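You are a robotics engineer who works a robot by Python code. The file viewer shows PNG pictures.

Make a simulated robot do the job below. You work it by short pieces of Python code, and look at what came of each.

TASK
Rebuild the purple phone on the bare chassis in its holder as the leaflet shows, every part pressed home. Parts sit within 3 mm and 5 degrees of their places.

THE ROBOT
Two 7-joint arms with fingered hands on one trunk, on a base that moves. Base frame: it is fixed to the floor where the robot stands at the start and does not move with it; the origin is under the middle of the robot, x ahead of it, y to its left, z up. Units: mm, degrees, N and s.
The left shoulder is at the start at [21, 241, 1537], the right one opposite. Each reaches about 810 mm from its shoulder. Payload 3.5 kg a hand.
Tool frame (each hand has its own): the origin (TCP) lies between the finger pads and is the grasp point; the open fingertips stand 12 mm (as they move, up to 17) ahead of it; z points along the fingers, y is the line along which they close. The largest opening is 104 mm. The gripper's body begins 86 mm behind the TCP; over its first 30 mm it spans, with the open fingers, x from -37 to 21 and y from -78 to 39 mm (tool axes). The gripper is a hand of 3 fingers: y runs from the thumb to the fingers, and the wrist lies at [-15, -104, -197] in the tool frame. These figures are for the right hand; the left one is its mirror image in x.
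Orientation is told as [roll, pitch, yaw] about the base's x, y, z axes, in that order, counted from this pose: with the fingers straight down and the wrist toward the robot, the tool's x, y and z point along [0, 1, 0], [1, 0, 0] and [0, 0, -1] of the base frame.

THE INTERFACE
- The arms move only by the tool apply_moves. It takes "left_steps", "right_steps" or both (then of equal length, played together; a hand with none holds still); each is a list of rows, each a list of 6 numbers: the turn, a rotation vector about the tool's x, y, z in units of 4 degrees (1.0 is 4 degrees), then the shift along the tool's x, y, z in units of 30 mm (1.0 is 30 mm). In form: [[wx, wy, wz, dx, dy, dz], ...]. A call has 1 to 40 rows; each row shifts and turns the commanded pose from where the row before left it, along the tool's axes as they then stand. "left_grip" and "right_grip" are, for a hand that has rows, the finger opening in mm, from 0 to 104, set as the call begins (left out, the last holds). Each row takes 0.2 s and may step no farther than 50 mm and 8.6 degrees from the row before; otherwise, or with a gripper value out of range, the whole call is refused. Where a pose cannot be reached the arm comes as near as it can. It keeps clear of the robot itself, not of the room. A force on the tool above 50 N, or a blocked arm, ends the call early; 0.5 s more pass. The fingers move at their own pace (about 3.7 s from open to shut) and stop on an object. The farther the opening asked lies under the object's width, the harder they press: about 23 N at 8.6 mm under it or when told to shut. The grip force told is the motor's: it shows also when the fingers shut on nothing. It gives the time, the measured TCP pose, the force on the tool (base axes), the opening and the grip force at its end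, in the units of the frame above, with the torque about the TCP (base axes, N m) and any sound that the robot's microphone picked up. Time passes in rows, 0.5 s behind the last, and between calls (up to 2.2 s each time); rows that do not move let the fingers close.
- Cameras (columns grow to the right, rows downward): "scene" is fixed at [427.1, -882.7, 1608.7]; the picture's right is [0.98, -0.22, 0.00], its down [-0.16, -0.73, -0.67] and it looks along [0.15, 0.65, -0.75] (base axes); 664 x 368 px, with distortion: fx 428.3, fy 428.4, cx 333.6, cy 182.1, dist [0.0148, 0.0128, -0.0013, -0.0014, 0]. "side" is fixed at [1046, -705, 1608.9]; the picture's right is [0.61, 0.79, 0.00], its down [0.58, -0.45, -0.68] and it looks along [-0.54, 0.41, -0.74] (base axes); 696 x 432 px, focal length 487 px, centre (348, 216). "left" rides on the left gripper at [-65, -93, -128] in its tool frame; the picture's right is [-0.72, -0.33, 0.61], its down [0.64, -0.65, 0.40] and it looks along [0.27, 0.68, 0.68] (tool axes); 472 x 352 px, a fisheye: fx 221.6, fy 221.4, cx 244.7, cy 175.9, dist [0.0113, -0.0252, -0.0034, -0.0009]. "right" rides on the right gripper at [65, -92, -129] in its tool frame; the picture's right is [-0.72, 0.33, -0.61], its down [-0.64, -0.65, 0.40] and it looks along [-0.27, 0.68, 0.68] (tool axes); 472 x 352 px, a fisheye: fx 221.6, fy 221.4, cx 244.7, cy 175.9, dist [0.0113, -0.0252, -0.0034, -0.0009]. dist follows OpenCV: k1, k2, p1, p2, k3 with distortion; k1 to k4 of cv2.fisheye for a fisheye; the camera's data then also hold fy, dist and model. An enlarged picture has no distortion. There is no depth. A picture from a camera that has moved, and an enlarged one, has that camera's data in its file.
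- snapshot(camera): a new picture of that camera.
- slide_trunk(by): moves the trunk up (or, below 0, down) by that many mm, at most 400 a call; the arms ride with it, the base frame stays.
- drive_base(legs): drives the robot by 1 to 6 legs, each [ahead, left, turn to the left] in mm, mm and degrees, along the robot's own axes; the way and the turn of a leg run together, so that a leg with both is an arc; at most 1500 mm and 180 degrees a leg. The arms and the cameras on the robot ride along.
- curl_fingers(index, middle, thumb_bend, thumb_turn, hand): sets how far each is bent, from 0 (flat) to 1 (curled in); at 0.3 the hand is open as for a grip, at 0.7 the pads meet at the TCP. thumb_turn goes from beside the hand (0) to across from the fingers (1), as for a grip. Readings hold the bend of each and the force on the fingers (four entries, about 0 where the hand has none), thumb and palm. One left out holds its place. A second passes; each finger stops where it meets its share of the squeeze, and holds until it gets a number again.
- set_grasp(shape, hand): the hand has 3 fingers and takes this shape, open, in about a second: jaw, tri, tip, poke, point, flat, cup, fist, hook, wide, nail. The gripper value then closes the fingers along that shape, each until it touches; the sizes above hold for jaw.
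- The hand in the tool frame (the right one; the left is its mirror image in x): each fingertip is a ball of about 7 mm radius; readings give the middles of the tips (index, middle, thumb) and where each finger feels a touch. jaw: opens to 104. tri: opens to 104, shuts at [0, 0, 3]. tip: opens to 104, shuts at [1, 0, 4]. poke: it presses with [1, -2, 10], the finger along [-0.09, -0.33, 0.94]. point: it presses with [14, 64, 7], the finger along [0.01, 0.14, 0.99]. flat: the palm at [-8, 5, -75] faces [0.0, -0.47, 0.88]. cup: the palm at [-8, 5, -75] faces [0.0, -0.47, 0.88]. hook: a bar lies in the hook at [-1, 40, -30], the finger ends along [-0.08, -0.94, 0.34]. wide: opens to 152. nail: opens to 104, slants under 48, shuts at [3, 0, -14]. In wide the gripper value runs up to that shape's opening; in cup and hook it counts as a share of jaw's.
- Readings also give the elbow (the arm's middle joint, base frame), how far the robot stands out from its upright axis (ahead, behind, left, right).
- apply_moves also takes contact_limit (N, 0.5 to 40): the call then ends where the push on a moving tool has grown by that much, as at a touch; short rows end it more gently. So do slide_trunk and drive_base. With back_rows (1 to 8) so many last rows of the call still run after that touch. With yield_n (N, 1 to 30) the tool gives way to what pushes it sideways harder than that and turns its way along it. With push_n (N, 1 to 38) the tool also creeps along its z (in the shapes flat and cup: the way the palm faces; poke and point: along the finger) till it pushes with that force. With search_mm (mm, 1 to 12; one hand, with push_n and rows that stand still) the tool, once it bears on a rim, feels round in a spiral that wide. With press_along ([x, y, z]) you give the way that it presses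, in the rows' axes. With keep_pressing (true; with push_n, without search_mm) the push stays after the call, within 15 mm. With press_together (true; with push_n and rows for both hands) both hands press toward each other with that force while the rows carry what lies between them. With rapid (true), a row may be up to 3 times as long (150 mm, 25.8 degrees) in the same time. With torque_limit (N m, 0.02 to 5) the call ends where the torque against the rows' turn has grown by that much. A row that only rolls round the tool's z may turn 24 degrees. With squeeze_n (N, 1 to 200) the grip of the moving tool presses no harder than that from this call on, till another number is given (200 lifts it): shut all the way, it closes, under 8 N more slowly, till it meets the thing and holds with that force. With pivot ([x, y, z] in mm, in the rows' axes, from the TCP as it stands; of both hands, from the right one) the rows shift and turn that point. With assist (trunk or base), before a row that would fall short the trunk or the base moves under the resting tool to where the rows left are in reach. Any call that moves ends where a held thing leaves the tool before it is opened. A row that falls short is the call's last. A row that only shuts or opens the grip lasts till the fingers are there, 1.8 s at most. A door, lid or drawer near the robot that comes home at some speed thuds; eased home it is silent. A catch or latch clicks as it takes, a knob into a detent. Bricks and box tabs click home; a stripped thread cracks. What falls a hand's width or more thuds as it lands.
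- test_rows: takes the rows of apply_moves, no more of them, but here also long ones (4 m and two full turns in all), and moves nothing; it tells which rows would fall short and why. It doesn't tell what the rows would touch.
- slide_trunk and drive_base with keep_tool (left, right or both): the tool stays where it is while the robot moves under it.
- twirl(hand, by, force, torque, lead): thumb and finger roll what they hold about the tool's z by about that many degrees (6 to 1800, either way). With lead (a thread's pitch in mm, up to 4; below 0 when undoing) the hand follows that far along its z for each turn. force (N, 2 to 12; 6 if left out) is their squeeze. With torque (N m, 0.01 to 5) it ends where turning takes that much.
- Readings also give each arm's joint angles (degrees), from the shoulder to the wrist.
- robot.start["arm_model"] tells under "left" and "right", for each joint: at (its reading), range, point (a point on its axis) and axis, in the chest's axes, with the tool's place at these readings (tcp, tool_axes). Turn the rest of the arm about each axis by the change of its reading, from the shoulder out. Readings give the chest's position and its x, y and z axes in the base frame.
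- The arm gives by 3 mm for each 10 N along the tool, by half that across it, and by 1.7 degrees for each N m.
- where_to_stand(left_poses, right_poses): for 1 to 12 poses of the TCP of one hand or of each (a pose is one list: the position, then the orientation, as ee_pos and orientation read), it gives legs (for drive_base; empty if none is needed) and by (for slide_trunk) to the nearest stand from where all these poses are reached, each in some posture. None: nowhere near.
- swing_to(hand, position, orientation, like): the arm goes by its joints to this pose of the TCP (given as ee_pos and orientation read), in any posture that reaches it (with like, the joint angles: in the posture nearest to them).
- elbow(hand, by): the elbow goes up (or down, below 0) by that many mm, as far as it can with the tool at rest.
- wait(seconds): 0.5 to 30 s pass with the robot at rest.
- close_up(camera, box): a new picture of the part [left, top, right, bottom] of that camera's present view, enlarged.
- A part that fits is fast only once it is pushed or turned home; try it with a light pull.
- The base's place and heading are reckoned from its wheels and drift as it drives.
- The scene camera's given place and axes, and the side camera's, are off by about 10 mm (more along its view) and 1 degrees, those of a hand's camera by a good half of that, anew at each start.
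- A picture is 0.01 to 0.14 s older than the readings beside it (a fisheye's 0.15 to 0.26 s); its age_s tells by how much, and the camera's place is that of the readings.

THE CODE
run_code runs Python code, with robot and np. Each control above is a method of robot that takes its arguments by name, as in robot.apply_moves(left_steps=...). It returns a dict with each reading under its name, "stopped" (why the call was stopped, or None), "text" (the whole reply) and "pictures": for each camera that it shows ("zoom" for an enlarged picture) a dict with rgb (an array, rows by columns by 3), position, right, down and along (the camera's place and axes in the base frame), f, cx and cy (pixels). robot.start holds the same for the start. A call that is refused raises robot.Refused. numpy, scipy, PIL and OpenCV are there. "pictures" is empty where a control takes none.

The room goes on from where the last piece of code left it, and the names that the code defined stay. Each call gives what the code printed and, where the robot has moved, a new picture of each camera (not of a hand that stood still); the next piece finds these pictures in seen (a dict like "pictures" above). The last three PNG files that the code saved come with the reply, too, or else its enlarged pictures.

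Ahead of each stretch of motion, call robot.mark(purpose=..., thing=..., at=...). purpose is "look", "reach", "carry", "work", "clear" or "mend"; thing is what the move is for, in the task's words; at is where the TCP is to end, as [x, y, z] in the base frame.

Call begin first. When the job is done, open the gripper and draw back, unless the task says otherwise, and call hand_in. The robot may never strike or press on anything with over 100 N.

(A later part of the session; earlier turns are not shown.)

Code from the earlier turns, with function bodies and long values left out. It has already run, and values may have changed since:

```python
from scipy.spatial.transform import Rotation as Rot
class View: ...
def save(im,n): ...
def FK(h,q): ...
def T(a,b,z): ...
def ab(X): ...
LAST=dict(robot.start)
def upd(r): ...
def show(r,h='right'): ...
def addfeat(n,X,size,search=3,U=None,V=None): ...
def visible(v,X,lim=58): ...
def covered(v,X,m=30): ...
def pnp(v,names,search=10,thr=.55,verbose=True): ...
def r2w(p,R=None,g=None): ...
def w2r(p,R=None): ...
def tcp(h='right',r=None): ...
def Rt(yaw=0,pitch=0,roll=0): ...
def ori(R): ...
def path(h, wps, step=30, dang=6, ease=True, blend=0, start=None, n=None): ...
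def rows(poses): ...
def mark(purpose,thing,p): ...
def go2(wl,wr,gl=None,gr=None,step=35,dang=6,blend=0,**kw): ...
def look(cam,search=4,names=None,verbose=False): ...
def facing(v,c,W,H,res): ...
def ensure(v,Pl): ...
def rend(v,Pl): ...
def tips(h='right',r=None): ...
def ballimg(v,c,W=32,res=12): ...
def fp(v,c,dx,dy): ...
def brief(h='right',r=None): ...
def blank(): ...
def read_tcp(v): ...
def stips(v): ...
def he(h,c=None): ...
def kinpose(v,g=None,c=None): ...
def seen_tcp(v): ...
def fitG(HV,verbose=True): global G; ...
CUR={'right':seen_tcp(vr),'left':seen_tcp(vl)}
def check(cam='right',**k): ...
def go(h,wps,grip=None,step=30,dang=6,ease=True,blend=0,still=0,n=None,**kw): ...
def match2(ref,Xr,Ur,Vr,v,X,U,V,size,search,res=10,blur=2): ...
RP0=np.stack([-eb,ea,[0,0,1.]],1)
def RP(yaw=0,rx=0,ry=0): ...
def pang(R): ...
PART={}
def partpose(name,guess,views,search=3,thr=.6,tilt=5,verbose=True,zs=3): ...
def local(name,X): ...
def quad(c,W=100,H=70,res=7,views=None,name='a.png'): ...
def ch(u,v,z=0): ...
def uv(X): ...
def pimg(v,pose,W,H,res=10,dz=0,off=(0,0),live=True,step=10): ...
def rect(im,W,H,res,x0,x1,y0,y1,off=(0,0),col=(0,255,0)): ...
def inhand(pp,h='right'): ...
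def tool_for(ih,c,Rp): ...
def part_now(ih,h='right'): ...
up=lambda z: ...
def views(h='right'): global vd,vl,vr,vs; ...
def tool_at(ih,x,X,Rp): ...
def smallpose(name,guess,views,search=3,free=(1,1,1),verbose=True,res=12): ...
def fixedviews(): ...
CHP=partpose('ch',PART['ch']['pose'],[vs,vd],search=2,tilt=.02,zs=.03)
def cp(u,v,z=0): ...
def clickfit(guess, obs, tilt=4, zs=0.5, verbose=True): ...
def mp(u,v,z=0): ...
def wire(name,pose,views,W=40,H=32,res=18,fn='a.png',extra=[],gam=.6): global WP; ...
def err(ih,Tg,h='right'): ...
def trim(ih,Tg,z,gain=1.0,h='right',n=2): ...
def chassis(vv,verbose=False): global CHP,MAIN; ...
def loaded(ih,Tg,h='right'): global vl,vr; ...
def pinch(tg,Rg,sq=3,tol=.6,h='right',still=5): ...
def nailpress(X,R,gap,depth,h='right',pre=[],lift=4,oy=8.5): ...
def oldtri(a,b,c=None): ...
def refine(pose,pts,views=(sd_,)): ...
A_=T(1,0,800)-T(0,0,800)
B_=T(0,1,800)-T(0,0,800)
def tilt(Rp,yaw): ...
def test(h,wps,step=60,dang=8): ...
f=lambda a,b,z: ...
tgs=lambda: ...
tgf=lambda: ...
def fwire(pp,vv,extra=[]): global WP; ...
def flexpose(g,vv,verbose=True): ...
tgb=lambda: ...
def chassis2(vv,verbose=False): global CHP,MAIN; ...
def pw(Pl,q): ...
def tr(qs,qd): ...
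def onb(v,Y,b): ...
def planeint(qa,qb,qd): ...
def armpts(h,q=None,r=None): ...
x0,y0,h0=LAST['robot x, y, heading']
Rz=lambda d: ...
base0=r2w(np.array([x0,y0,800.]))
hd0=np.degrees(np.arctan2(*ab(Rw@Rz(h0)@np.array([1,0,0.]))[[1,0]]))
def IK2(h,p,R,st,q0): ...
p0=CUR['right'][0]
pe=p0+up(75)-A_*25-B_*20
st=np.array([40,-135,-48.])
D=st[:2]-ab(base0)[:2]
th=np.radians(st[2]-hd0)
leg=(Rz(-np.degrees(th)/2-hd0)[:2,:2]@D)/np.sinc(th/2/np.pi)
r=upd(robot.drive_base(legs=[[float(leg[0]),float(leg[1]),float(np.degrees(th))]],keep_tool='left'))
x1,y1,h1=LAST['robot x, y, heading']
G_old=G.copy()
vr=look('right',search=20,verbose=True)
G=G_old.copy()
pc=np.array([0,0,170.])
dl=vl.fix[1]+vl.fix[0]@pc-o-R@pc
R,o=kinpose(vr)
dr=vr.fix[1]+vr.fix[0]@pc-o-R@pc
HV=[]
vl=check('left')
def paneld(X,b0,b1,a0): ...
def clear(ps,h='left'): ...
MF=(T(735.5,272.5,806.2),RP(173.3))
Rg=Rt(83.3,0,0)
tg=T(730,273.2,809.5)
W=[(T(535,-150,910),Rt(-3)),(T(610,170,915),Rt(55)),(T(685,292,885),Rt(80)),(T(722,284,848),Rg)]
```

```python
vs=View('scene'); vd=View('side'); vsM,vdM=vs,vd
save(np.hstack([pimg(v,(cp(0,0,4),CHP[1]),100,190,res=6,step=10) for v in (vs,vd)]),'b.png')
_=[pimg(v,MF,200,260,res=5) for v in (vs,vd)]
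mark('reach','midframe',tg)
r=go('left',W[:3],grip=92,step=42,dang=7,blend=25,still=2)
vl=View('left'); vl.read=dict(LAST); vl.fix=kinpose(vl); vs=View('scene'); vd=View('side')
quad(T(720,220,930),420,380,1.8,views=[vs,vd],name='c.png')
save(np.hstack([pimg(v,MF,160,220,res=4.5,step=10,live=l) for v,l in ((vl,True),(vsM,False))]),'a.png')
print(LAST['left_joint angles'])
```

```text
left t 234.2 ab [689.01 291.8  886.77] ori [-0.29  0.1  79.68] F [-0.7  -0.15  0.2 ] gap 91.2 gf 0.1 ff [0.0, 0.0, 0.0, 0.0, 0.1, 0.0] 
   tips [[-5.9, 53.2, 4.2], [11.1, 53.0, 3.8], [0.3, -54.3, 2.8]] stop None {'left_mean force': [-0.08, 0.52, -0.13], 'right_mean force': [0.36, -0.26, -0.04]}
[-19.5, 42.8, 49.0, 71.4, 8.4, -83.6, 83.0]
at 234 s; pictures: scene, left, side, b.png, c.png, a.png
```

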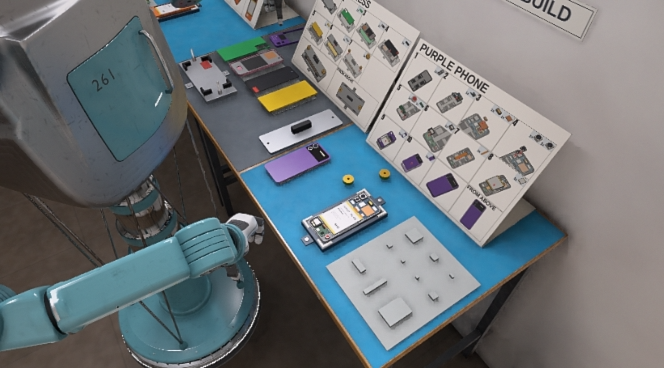

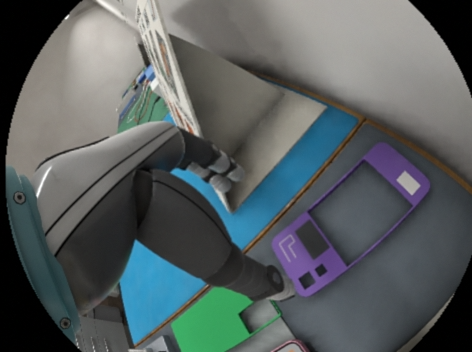

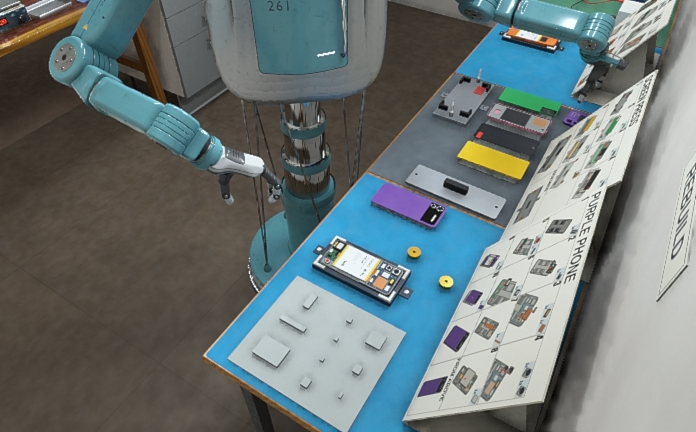

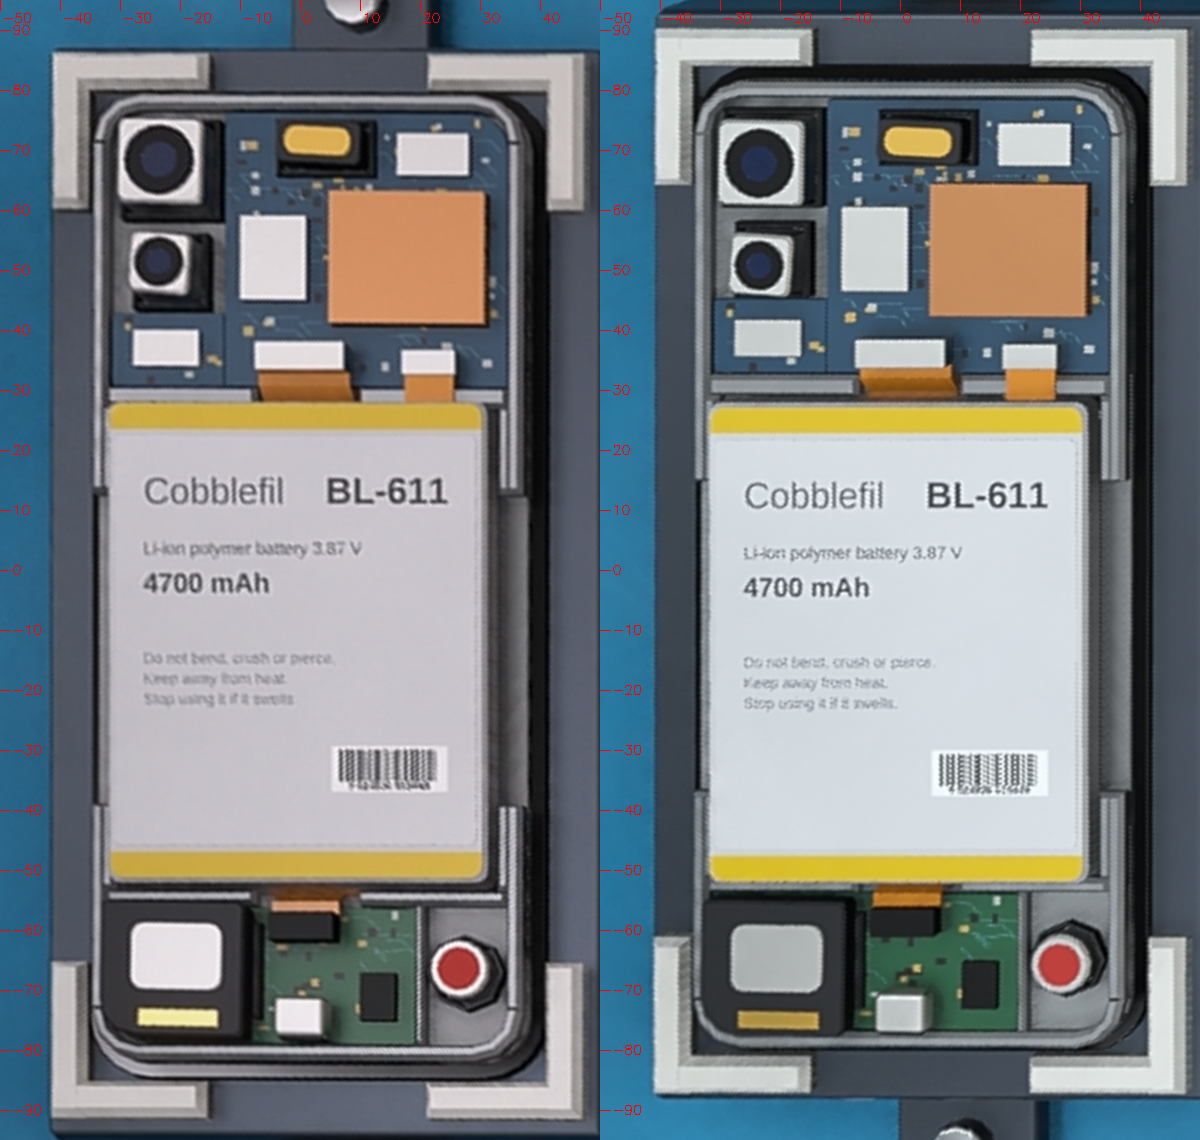

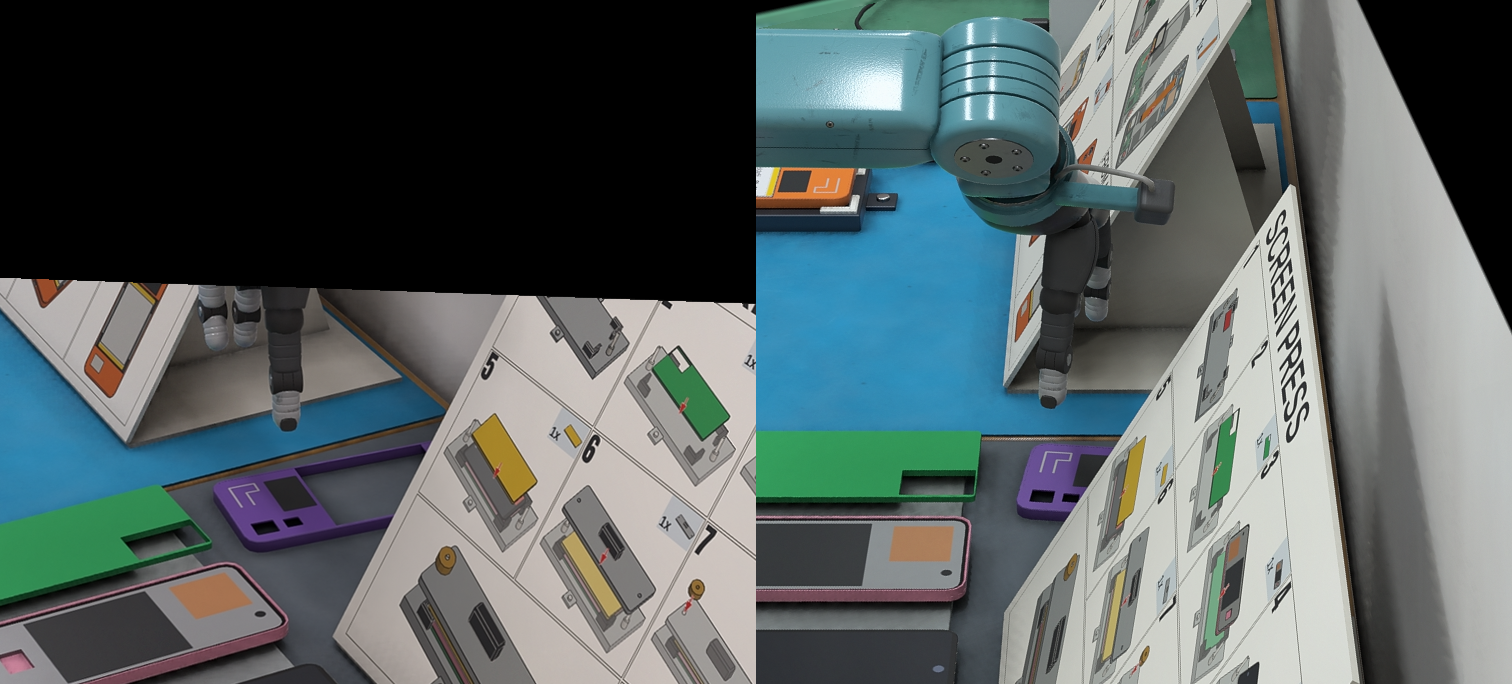

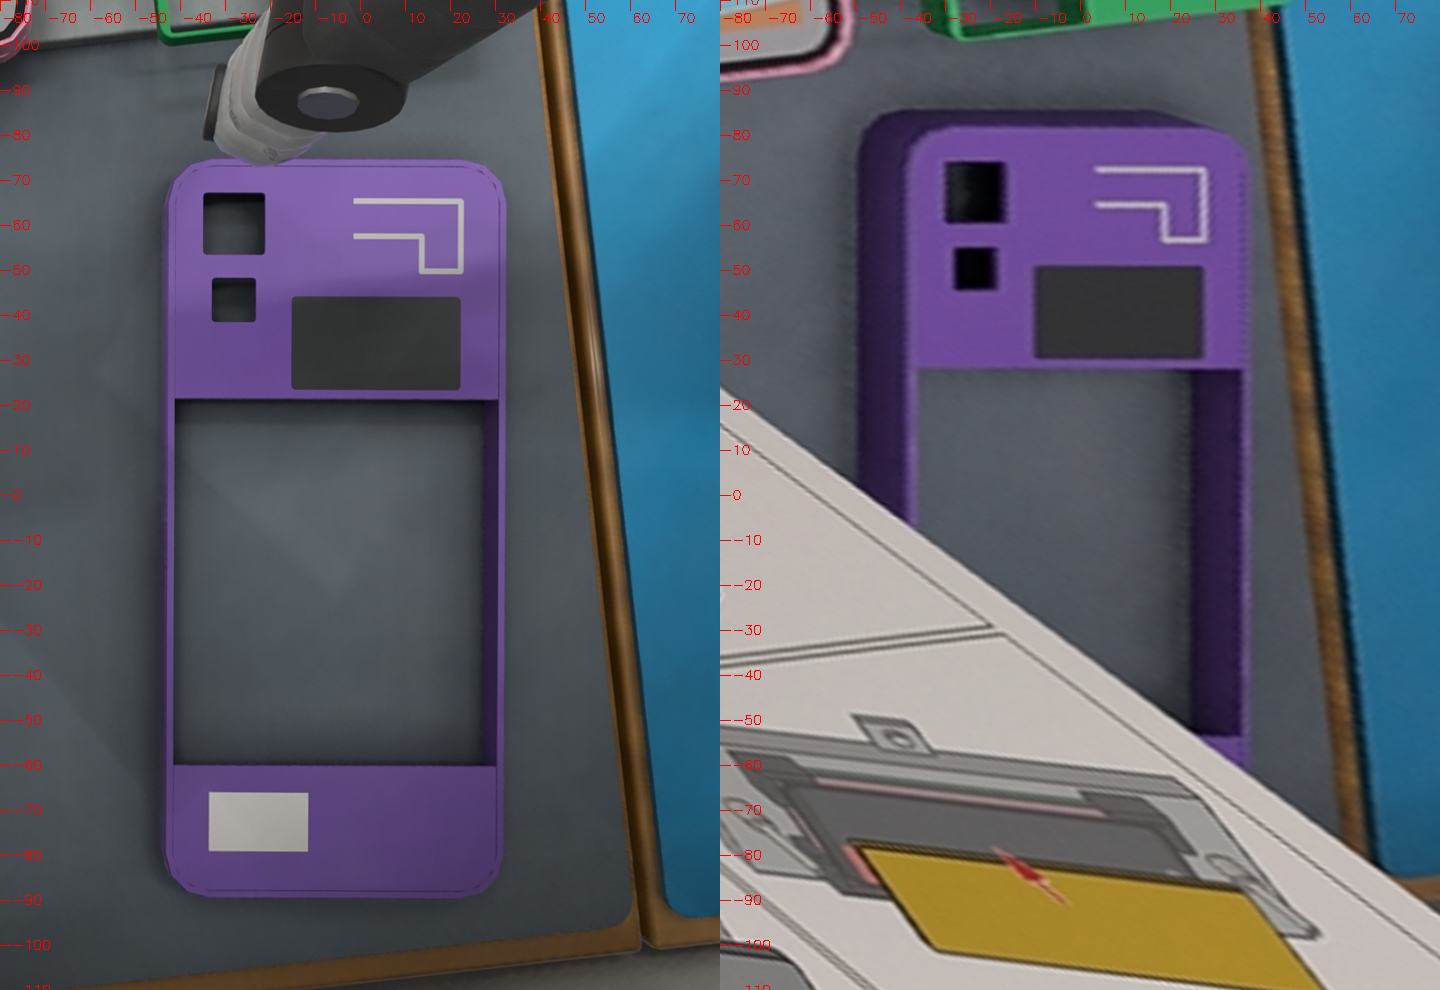

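```python
MFk=(MF[0]+MF[1]@np.array([-5.75,-7.5,0]),RP(173.1))
MFt=(MF[0]+MF[1]@np.array([-1.15,-.5,0]),RP(173.1))
dl=MFt[0]-MFk[0]; print(ab(dl)); vl.fix=(vl.fix[0],vl.fix[1]+dl); vlM=vl
CUR['left']=seen_tcp(vl); print(ab(CUR['left'][0]))
im=pimg(vl,MFt,90,176,res=8,step=5); rect(im,90,176,8,-37.7,37.7,-82,82); save(np.rot90(im,-1),'a.png')
tp=stips(vl); save(np.hstack([ballimg(v,tp[i]) for v in (vs,vd) for i in (0,2)]),'b.png')
```

```text
[-6.42  5.39  0.  ]
[682.59 297.18 886.77]
at 234 s; pictures: a.png, b.png
```

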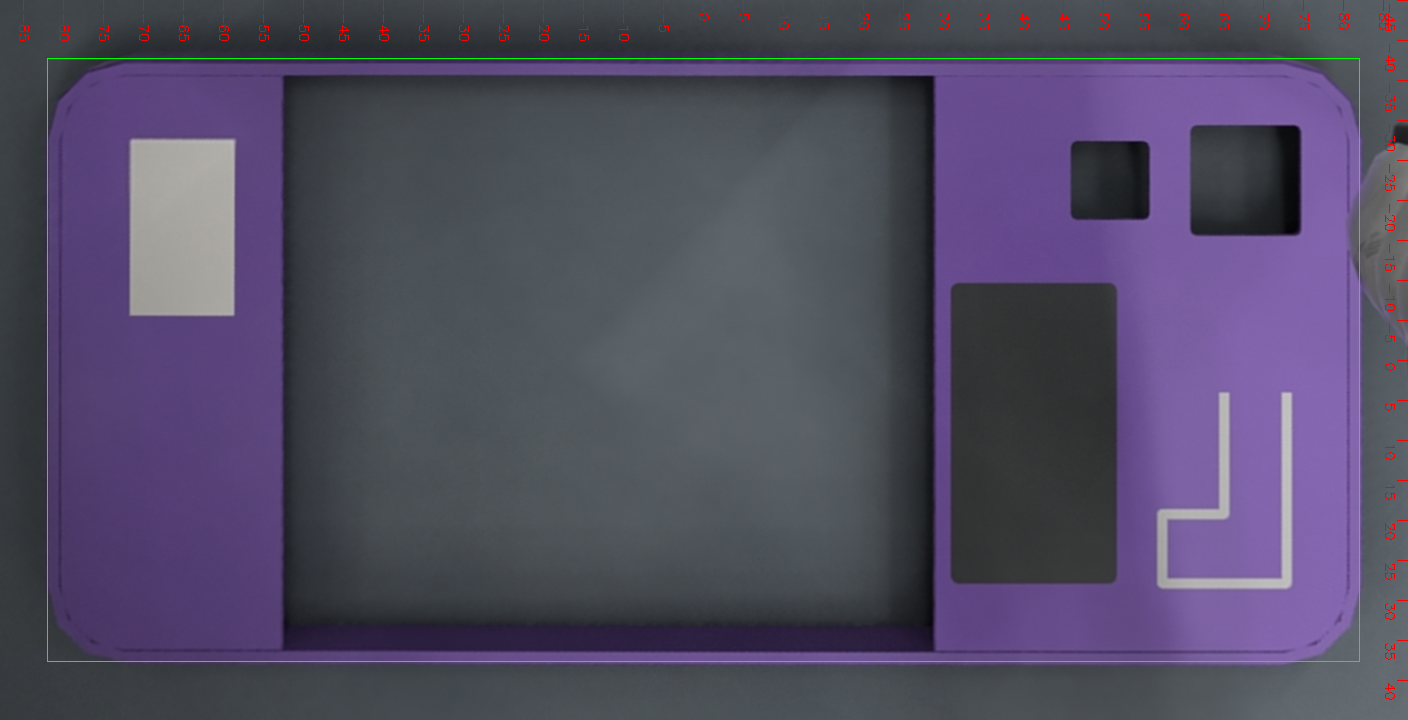

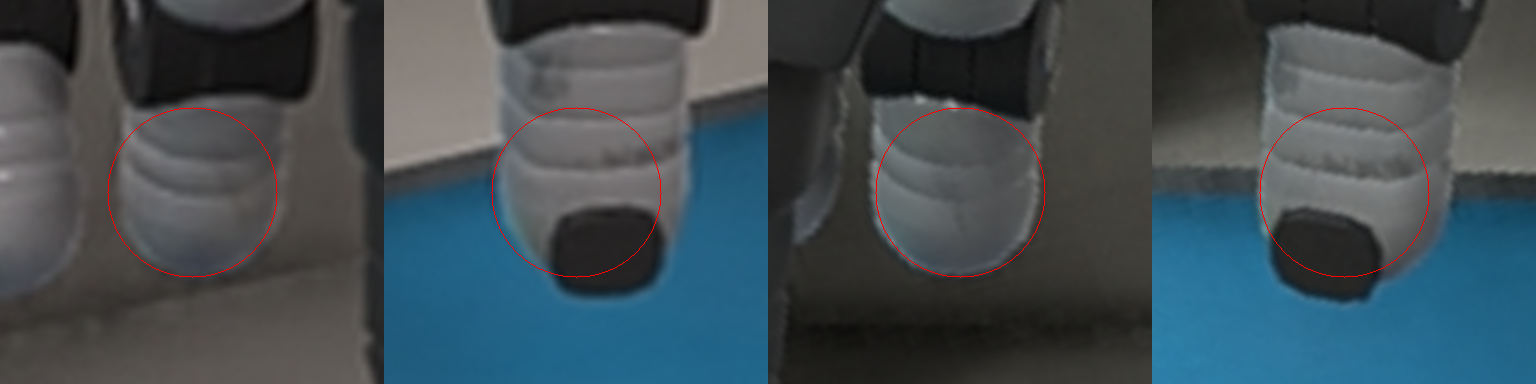

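```python
MFt=(MFt[0]+MFt[1]@np.array([.35,0,0]),MFt[1])
pts=[((22,60,0),12),((26,71,0),8),((5,69,0),12),((-9.5,51,0),8),((27,51,0),8),((-9.5,32,0),5),((-22.8,50.8,0),13),((-22.8,67.7,0),17),((-27.5,-58.8,0),8),((-6,-58.8,0),8),((-6,-71.5,0),8),((-27.5,-71.5,0),8)]
PART['mf']=dict(pose=MFt,dim=(75.4,164,7.8),pts=pts,ref={k:vlM for k in('scene','side','left','right')})
def lookmf():
    v=View('left'); v.read=dict(LAST); A,t=he('left'); p,R=CUR['left']; v.fix=(R@A,p+R@t); return v
Rg=Rt(83.1,1,0); tg=MFt[0]+MFt[1]@np.array([0,5.5,0])-Rg@np.array([1,-.5,-0])+up(3.6); print(ab(tg))
W=[(tg+up(40)-A_*8+B_*10,Rg),(tg+up(13),Rg)]
clear(path('left',W+[(tg,Rg)],10,2,True,10,n=100,start=CUR['left']))
r=go('left',W,grip=88,step=15,dang=3,blend=10,still=2)
vl=lookmf(); pp=partpose('mf',MFt,[vl],search=4); print(ab(pp[0]-MFt[0]))
vs=View('scene'); vd=View('side'); quad(T(720,220,930),420,380,1.8,views=[vs,vd],name='a.png')
```

```text
[731.5  272.68 809.79]
{'wrist': 17, 'flange': 42, 'cam': 21, 'cable': 15, 'fing': 9, 'knuck': 27, 'thumb': 78}
left t 236.5 ab [737.21 267.79 822.17] ori [ 0.11  0.7  82.98] F [-0.5  -0.45 -0.1 ] gap 88.8 gf 0.1 ff [0.0, 0.0, 0.0, 0.1, 0.0, 0.1] 
   tips [[-5.0, 51.1, 3.3], [11.2, 51.5, 3.7], [-0.2, -51.3, 3.6]] stop None {'left_mean force': [-0.05, -0.18, -0.08], 'right_mean force': [-0.52, -0.13, 0.1]}
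mf at [736.75 271.04 806.31] angles [  0.04   0.35 173.29] [(7, 'le', 0.63, 0.0), (8, 'le', 0.99, 0.01), (9, 'le', 1.0, 0.01), (10, 'le', 1.0, 0.01), (11, 'le', 0.99, 0.01)]
[ 0.84 -0.6   0.11]
at 237 s; pictures: scene, left, side, a.png
```

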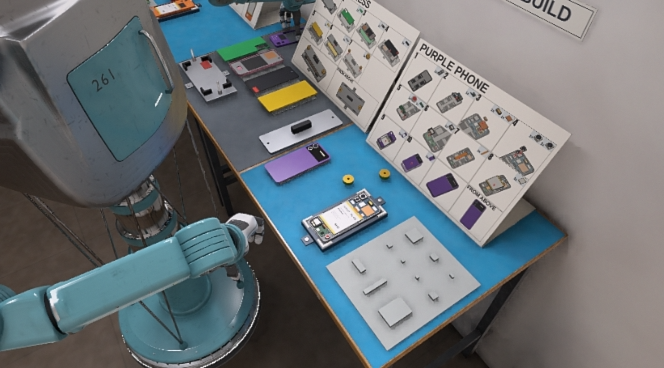

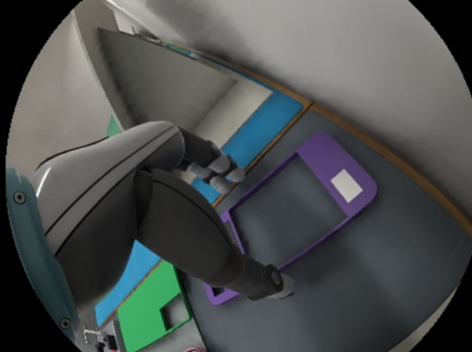

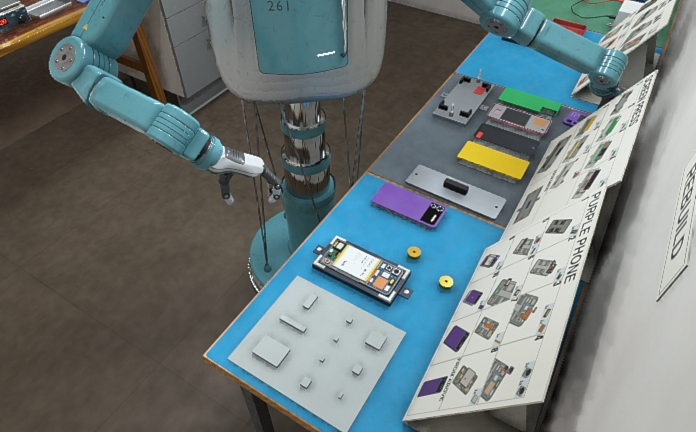

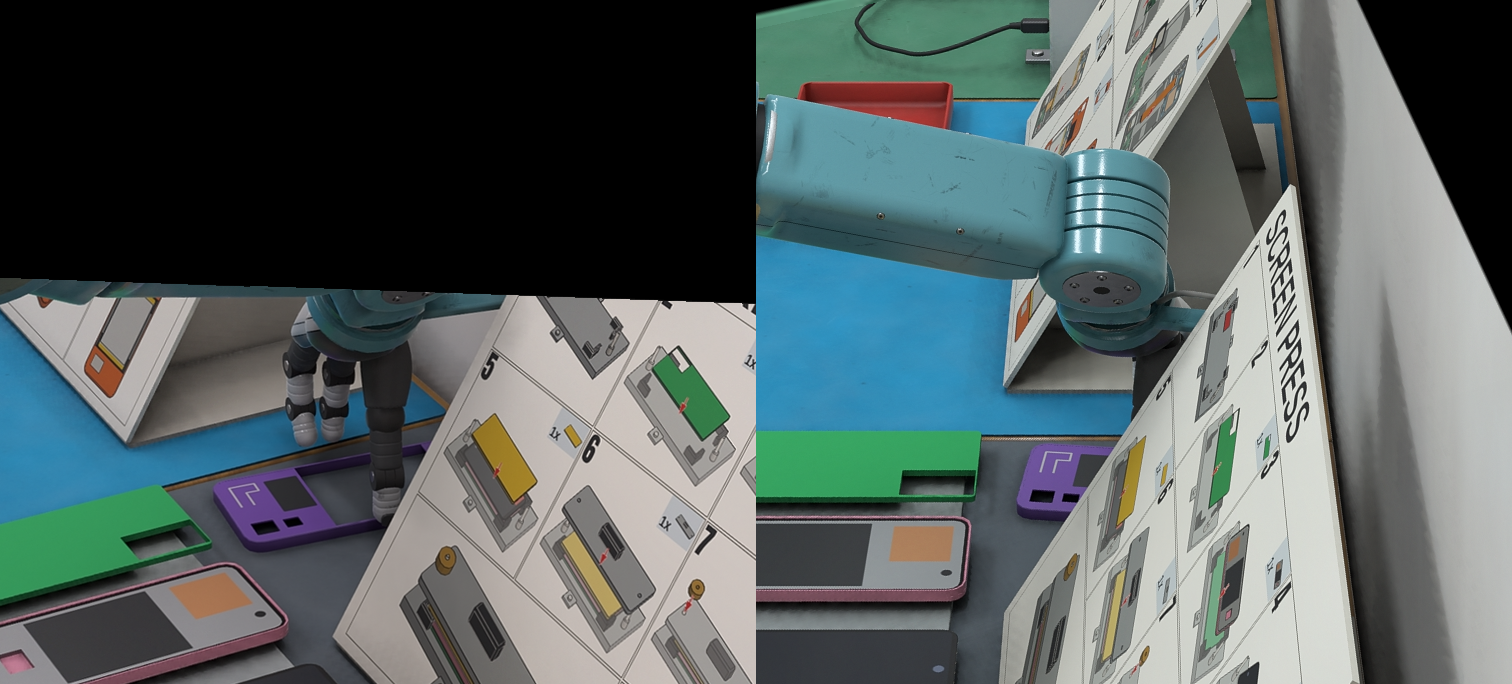

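```python
CUR['left']=(CUR['left'][0]-(pp[0]-MFt[0]),CUR['left'][1])
r=go('left',[(tg-up(1.0),Rt(83.3,1.3,0))],grip=84,n=5,still=2)
vl=lookmf(); pp=partpose('mf',MFt,[vl],search=4,tilt=.2); print(ab(pp[0]-MFt[0]),inhand(pp,'left')[0])
vs=View('scene'); quad(MFt[0]-A_*5,130,70,6,views=[vl,vs])
```

```text
left t 238.4 ab [736.6  267.6  811.47] ori [ 0.21  0.6  83.48] F [-1.35 -0.98  4.5 ] gap 81.5 gf 0.0 ff [0.0, 4.7, 0.0, 0.0, 0.0, 0.0] 
   tips [[-6.2, 48.7, 4.1], [10.5, 48.0, 3.7], [-0.1, -50.7, 2.8]] stop None {'left_mean force': [-0.39, -1.0, 3.93], 'left_touch': [None, [8.4, 48.9, 11.9], None], 'right_mean force': [-0.13, -0.17, 0.03]}
mf at [736.82 271.22 804.51] angles [  0.15   0.09 172.89] [(7, 'le', 0.61, 0.02), (8, 'le', 0.99, 0.05), (9, 'le', 0.99, 0.05), (10, 'le', 0.99, 0.06), (11, 'le', 0.98, 0.06)]
[ 0.92 -0.43 -1.69] [-5.46 -0.74  4.3 ]
at 238 s; pictures: scene, left, side, a.png
```

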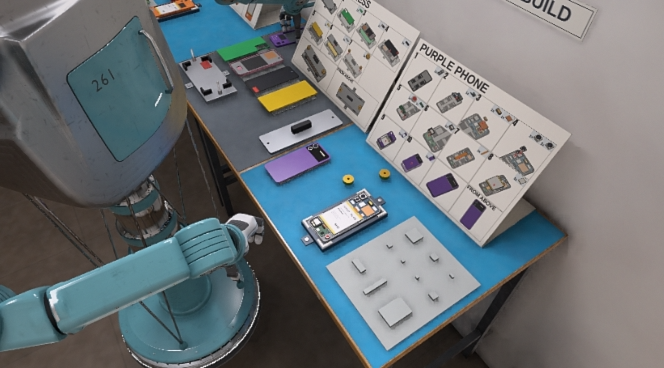

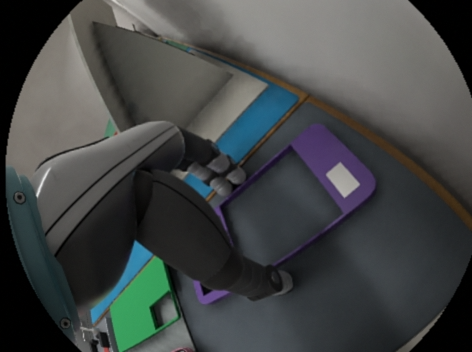

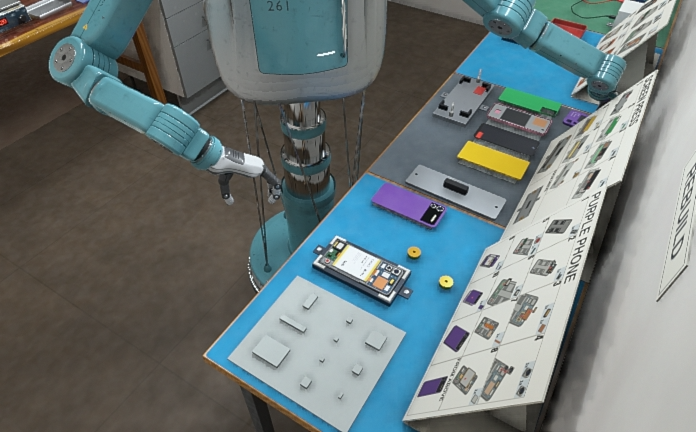

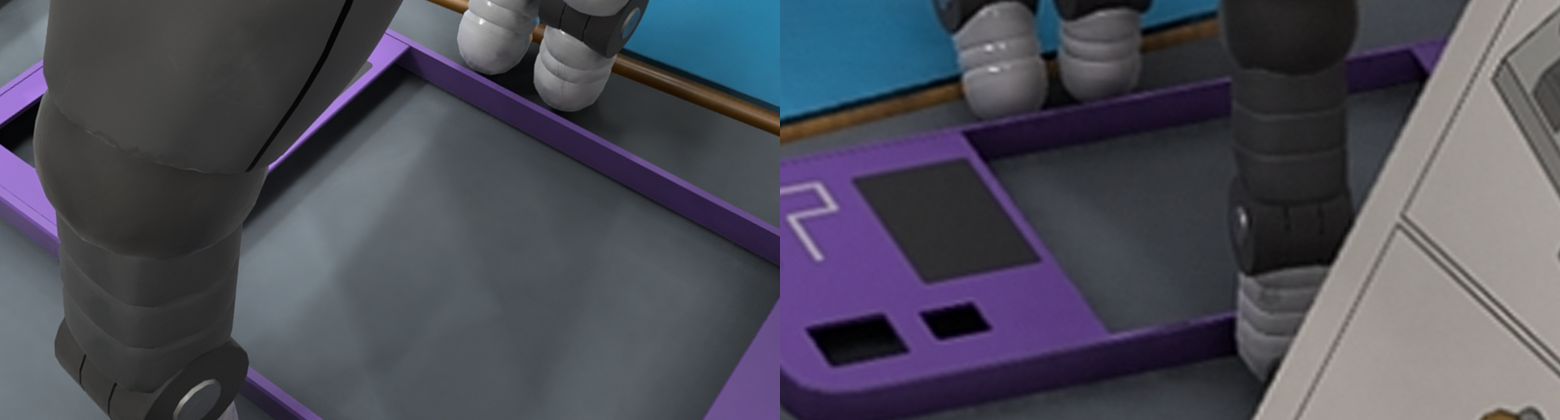

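```python
r=go('left',[(CUR['left'][0]+up(.2),Rt(83.3,-.6,0))],n=1,still=1)
r=go('left',[],grip=64,still=4,squeeze_n=6)
def lookk():
    v=View('left'); v.read=dict(LAST); R,o=kinpose(v); v.fix=(R,o+dl); return v
vl=lookk(); pp=partpose('mf',MFt,[vl],search=4,tilt=.2); p_,R_=seen_tcp(vl); print(ab(pp[0]-MFt[0]),R_.T@(pp[0]-p_))
vs=View('scene'); quad(MFt[0]-A_*5,130,70,6,views=[vl,vs])
```

```text
left t 239.2 ab [736.77 266.35 809.87] ori [ 0.11 -1.   83.68] F [-1.    0.18  3.2 ] gap 82.4 gf 0.0 ff [0.1, 1.5, 0.0, 0.0, 0.9, 0.0] 
   tips [[-6.2, 48.7, 4.1], [10.8, 50.0, 3.8], [-0.1, -50.7, 2.8]] stop None {'left_touch': [None, [9.0, 51.4, 12.2], [-3.0, -54.0, 10.0]]}
left t 240.7 ab [737.11 266.12 810.37] ori [ 0.01 -0.8  83.58] F [ 1.17 -0.57  3.6 ] gap 72.3 gf 6.0 ff [3.9, 1.7, 0.0, 0.0, 6.5, 0.0] 
   tips [[-6.0, 41.6, 4.5], [11.0, 43.2, 3.4], [0.9, -43.8, 2.7]] stop None {'left_mean force': [0.01, -0.02, 2.9], 'left_touch': [[-5.9, 37.5, 6.4], [11.3, 36.4, 4.7], [-1.2, -40.9, 5.9]], 'right_mean force': [0.01, -0.1, 0.02]}
mf at [735.51 268.34 806.21] angles [  0.11   0.03 172.68] [(7, 'le', 0.67, 0.02), (8, 'le', 0.99, 0.04), (9, 'le', 1.0, 0.01), (10, 'le', 0.99, 0.03), (11, 'le', 0.99, 0.03)]
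[-0.4  -3.31  0.01] [-5.14 -2.66  4.12]
at 241 s; pictures: scene, left, side, a.png
```

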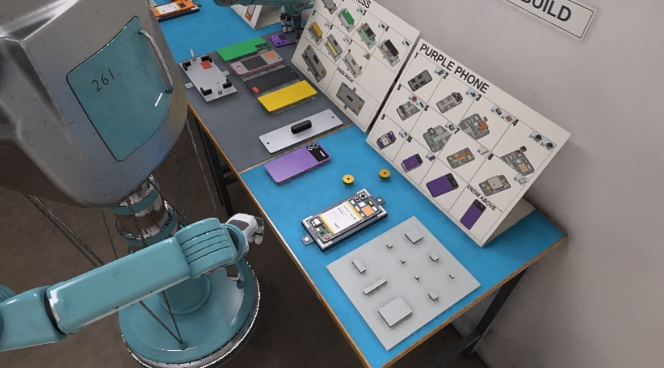

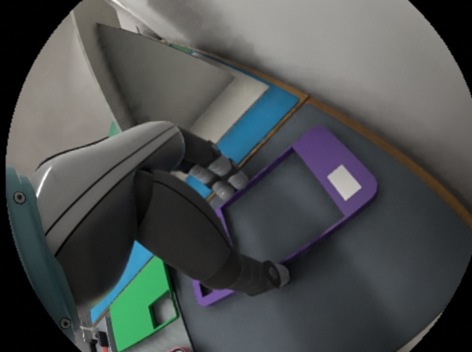

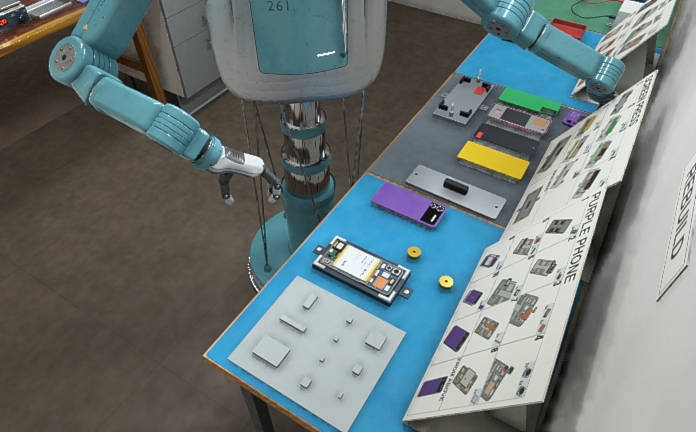

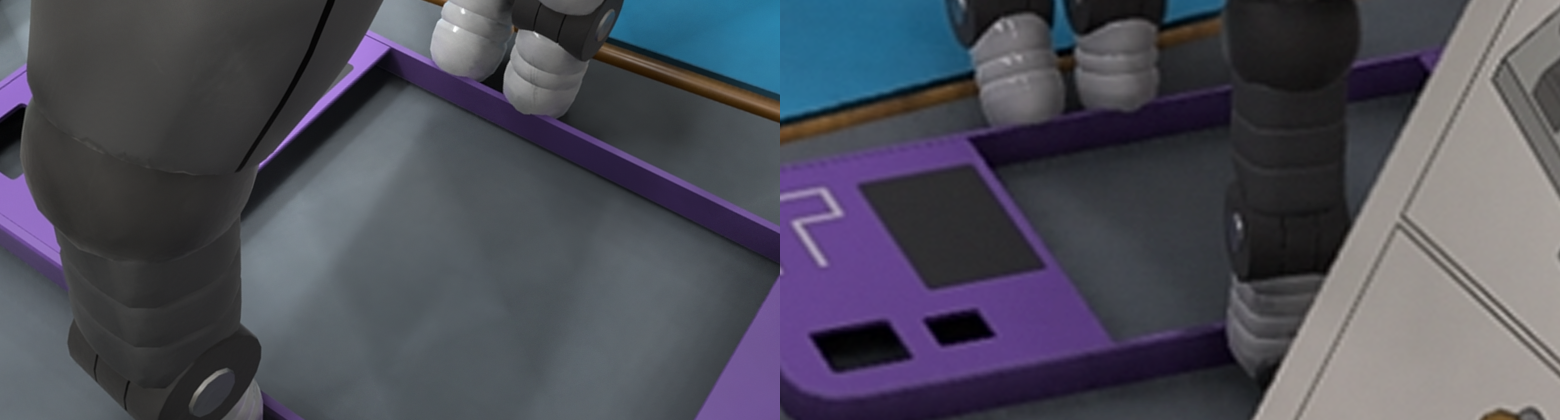

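```python
mark('carry','midframe',cp(0,5,10))
p0=CUR['left'][0]
r=go('left',[(p0+up(12),None)],step=4,still=2)
vl=lookk(); p_,R_=seen_tcp(vl); pp=partpose('mf',(pp[0]+up(0 if r['stopped'] else 10.5),pp[1]),[vl],search=4); print(ab(pp[0]-MFt[0]),R_.T@(pp[0]-p_))
vs=View('scene'); quad(MFt[0]-A_*5,130,70,6,views=[vl,vs])
```

```text
left t 242.2 ab [737.25 267.35 820.87] ori [ 0.11 -0.8  83.68] F [ 0.37  0.39 -0.4 ] gap 72.3 gf 6.4 ff [3.2, 1.7, 0.0, 0.0, 4.8, 0.0] 
   tips [[-6.0, 41.6, 4.5], [11.0, 43.2, 3.4], [0.9, -43.8, 2.7]] stop None {'left_mean force': [0.22, -0.19, 0.03], 'left_touch': [[-6.3, 37.3, 5.3], [10.2, 38.6, 6.3], [-0.4, -38.7, 4.7]], 'right_mean force': [-0.06, -0.52, 0.02]}
mf at [735.57 269.61 816.02] angles [  1.58  -0.18 172.73] [(7, 'le', 0.61, 0.0), (8, 'le', 0.99, 0.01), (9, 'le', 1.0, 0.01), (10, 'le', 1.0, 0.01), (11, 'le', 0.99, 0.02)]
[-0.33 -2.03  9.82] [-5.06 -2.65  4.8 ]
at 242 s; pictures: scene, left, side, a.png
```

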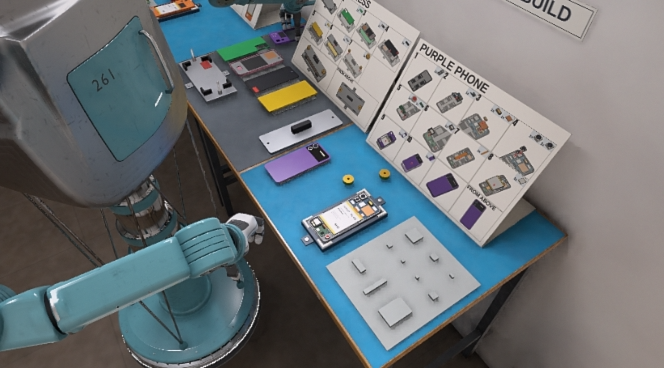

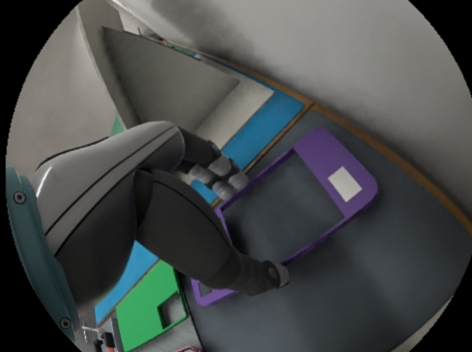

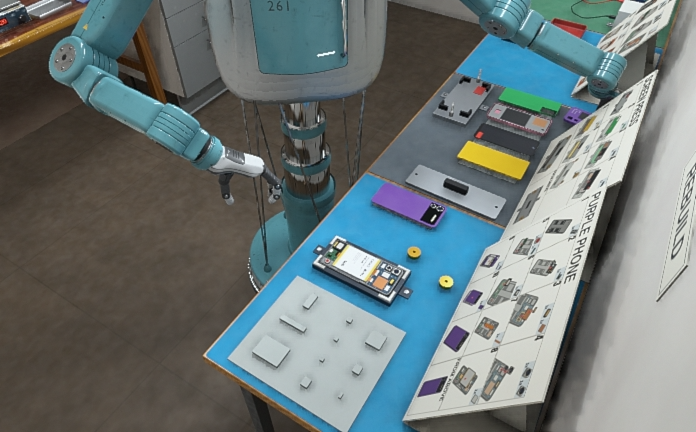

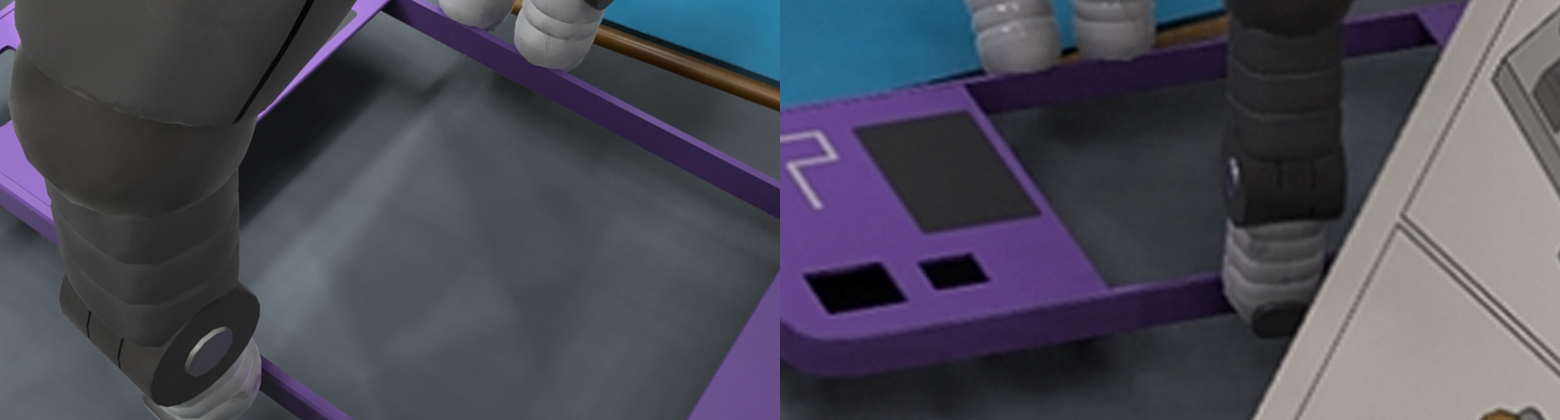

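```python
p0=CUR['left'][0]; ih0=(R_.T@(pp[0]-p_),R_.T@pp[1])
r=go('left',[(p0+up(20)+B_*8-A_*6,None)],step=7,still=2)
vl=lookk(); p_,R_=seen_tcp(vl); pp=partpose('mf',(p_+R_@ih0[0],R_@ih0[1]),[vl],search=4); ih1=(R_.T@(pp[0]-p_),R_.T@pp[1]); print(ih0[0],ih1[0],np.degrees(Rot.from_matrix(ih1[1]@ih0[1].T).as_rotvec())); blank()
```

```text
left t 243.7 ab [730.84 275.24 840.27] ori [ 0.11 -0.8  83.68] F [-0.2  -0.78  0.  ] gap 72.3 gf 6.0 ff [3.2, 1.7, 0.0, 0.1, 5.0, 0.0] 
   tips [[-6.0, 41.6, 4.5], [11.0, 43.2, 3.4], [0.9, -43.8, 2.7]] stop None {'left_mean force': [0.12, -0.61, -0.21], 'left_touch': [[-6.8, 37.2, 6.3], [11.0, 37.2, 5.7], [0.2, -38.9, 4.8]], 'right_mean force': [-0.17, -0.05, -0.31]}
mf at [729.16 277.54 835.36] angles [  1.59  -0.21 172.75] [(7, 'le', 0.66, 0.0), (8, 'le', 0.99, 0.0), (9, 'le', 1.0, 0.0), (10, 'le', 1.0, 0.01), (11, 'le', 0.99, 0.01)]
[-5.06 -2.65  4.8 ] [-5.06 -2.62  4.86] [-0.03  0.01 -0.02]
at 244 s; pictures: scene, left, side, a.png
```

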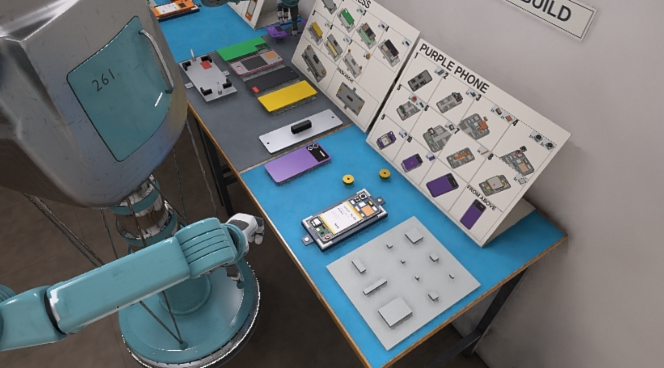

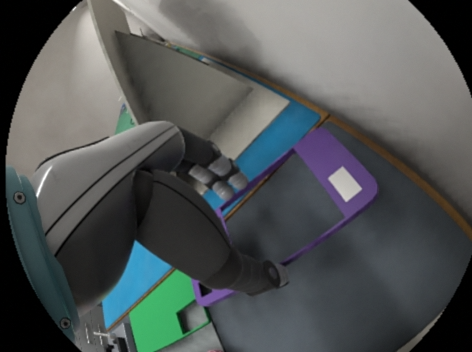

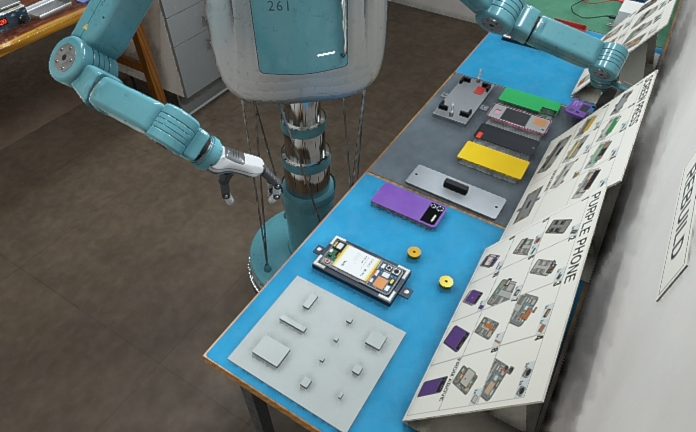

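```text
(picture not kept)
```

```python
IH=ih1; CUR['left']=(p_,R_)
tgm=lambda:(cp(0,0,5.8),CHP[1]); Tg=tgm()
pt,Rt_=tool_for(IH,*Tg); print(ab(pt),ori(Rt_))
dk=dl*1.0  # offset between seen and reckoned place at the far bench
W=[(T(665,291,860),Rt(81)),(T(585,205,872),Rt(58)),(T(540,-120,875),Rt(-12)),(pt+up(30)+B_*22+A_*6+dk,Rt(-86)),(pt+up(13)+dk,Rt_)]
ps=path('left',W,10,2,True,20,n=200,start=CUR['left']); clear(ps)
print(min(min(paneld(p+R@(IH[0]+IH[1]@np.array([x,y,-8])),-720,137,645),paneld(p+R@(IH[0]+IH[1]@np.array([x,y,-8])),385,800,637)) for p,R in ps for x in(-38,38) for y in(-82,-40,0,40,82)))
print(len(path('left',W,36,6,True,20,start=CUR['left'])))
test('left',W); blank()
```

```text
[ 436.16 -501.2   826.16] [ -1.51  -0.58 -89.05]
{'wrist': 34, 'flange': 52, 'cam': 16, 'cable': 9, 'fing': 18, 'knuck': 32, 'thumb': 75}
5.682406403522051
47
every row is in reach
left fingertips at the last pose, as now bent (base frame): [[595.0, -356.0, 837.0], [611.0, -351.0, 837.0], [569.0, -274.0, 837.0]]
at 244 s; pictures: scene, side, a.png
```

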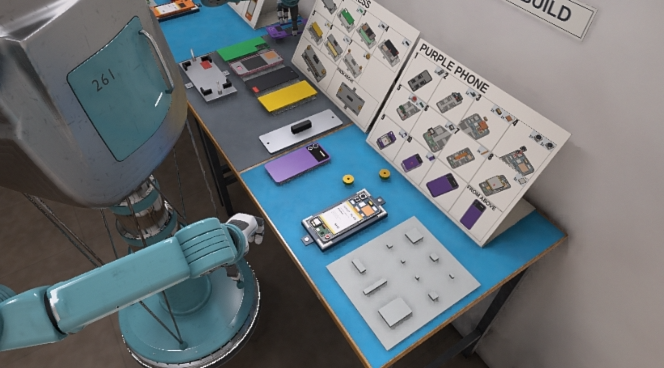

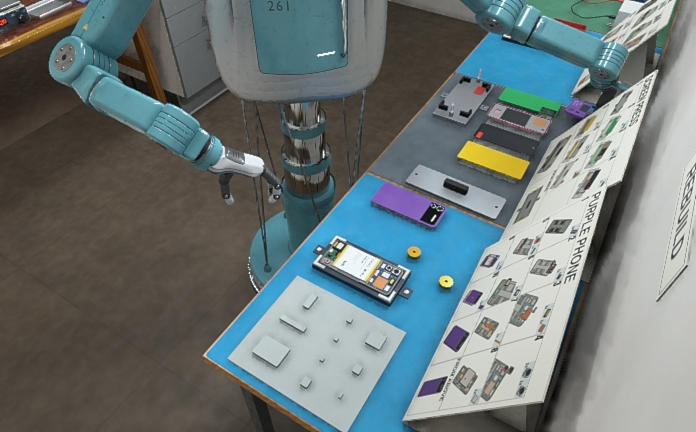

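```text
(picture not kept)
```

```python
W=[(T(655,293,860),Rt(82)),(T(550,240,875),Rt(64)),(T(525,-120,875),Rt(-12)),(pt+up(30)+B_*22+A_*6+dk,Rt(-86)),(pt+up(13)+dk,Rt_)]
ps=path('left',W,10,2,True,20,n=200,start=CUR['left']); clear(ps)
cl=min(min(paneld(p+R@(IH[0]+IH[1]@np.array([x,y,-8])),-720,137,645),paneld(p+R@(IH[0]+IH[1]@np.array([x,y,-8])),385,800,637)) for p,R in ps for x in(-38,38) for y in(-82,-40,0,40,82)); print(cl)
rw=np.array(rows(path('left',W,42,7,True,20,n=38,start=CUR['left']))); print(np.linalg.norm(rw[:,:3],axis=1).max()*4,np.linalg.norm(rw[:,3:],axis=1).max()*30)
tx=robot.test_rows(left_steps=rw.tolist())['text']; print(tx[:200])
if cl>15 and 'every row is in reach' in tx:
    mark('carry','midframe',pt)
    r=go('left',W,blend=20,n=38,still=2)
    CUR['left']=tcp('left')
    vv=views('left'); chassis2(vv[1:]); Tg=tgm()
    pp=partpose('mf',part_now(IH,'left'),vv[1:],search=4); print(inhand(pp,'left')[0],RP0.T@(pp[0]-Tg[0]))
    wire('mf',pp,vv,W=200,H=140,res=3.6,extra=[Tg])
```

```text
{'wrist': 34, 'flange': 52, 'cam': 17, 'cable': 10, 'fing': 15, 'knuck': 32, 'thumb': 75}
36.93701153050285
7.363234825473211 35.52598903076644
every row is in reach
left fingertips at the last pose, as now bent (base frame): [[595.0, -356.0, 837.0], [612.0, -351.0, 837.0], [569.0, -274.0, 837.0]]
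left t 251.8 ab [ 434.6  -500.57  838.45] ori [ -1.41  -0.7  -89.22] F [-0.14 -1.45 -0.4 ] gap 72.9 gf 6.0 ff [3.1, 1.4, 0.0, 0.0, 4.7, 0.0] 
   tips [[-4.5, 42.5, 4.4], [11.0, 43.2, 3.4], [0.9, -43.8, 2.7]] stop None {'left_mean force': [0.14, -0.11, -0.52], 'left_touch': [[-4.4, 36.5, 6.4], [10.9, 37.5, 5.9], [0.3, -39.3, 6.2]], 'right_mean force': [0.08, 0.06, -0.5]}
left pnp n 7 seen-kin [-2.08 -1.14  0.83] [0.11 0.2  0.19]
 seen tcp [ 432.39 -501.63  839.28] [ -1.6   -0.59 -89.02] expected [ 434.6  -500.57  838.45] [ -1.41  -0.7  -89.22] tips [[428.49, -544.25, 835.45], [432.46, -457.85, 836.11]]
right pnp n 9 seen-kin [-2.18 -0.66  1.68] [ 0.11 -0.03 -0.04]
chassis [0.21 0.33 0.06] [-0.03 -0.02 -0.  ] sub err [-0. -0. -0.]
mf at [ 427.44 -499.25  833.19] angles [-0.92 -0.2   0.49] [(0, 'sc', 0.84, 0.76), (0, 'si', 0.97, 0.05), (1, 'sc', 0.95, 0.88), (1, 'si', 0.98, 0.07), (2, 'sc', 0.86, 0.88), (2, 'si', 0.98, 0.12), (3, 'si', 0.97, 0.16), (4, 'si', 0.98, 0.08), (5, 'si', 0.97, 0.14), (6, 'si', 0.69, 0.26), (8, 'le', 0.98, 0.06), (8, 'sc', 0.96, 0.12), (8, 'si', 0.98, 0.03), (9, 'le', 0.99, 0.12), (9, 'sc', 0.96, 0.06), (9, 'si', 0.98, 0.17), (10, 'le', 0.98, 0.16), (10, 'sc', 0.94, 0.15), (10, 'si', 0.97, 0.2), (11, 'le', 0.97, 0.12), (11, 'sc', 0.96, 0.17), (11, 'si', 0.98, 0.05)]
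[-4.73 -2.53  6.2 ] [ 0.53 -3.5  11.79]
at 252 s; pictures: scene, left, side, a.png
```

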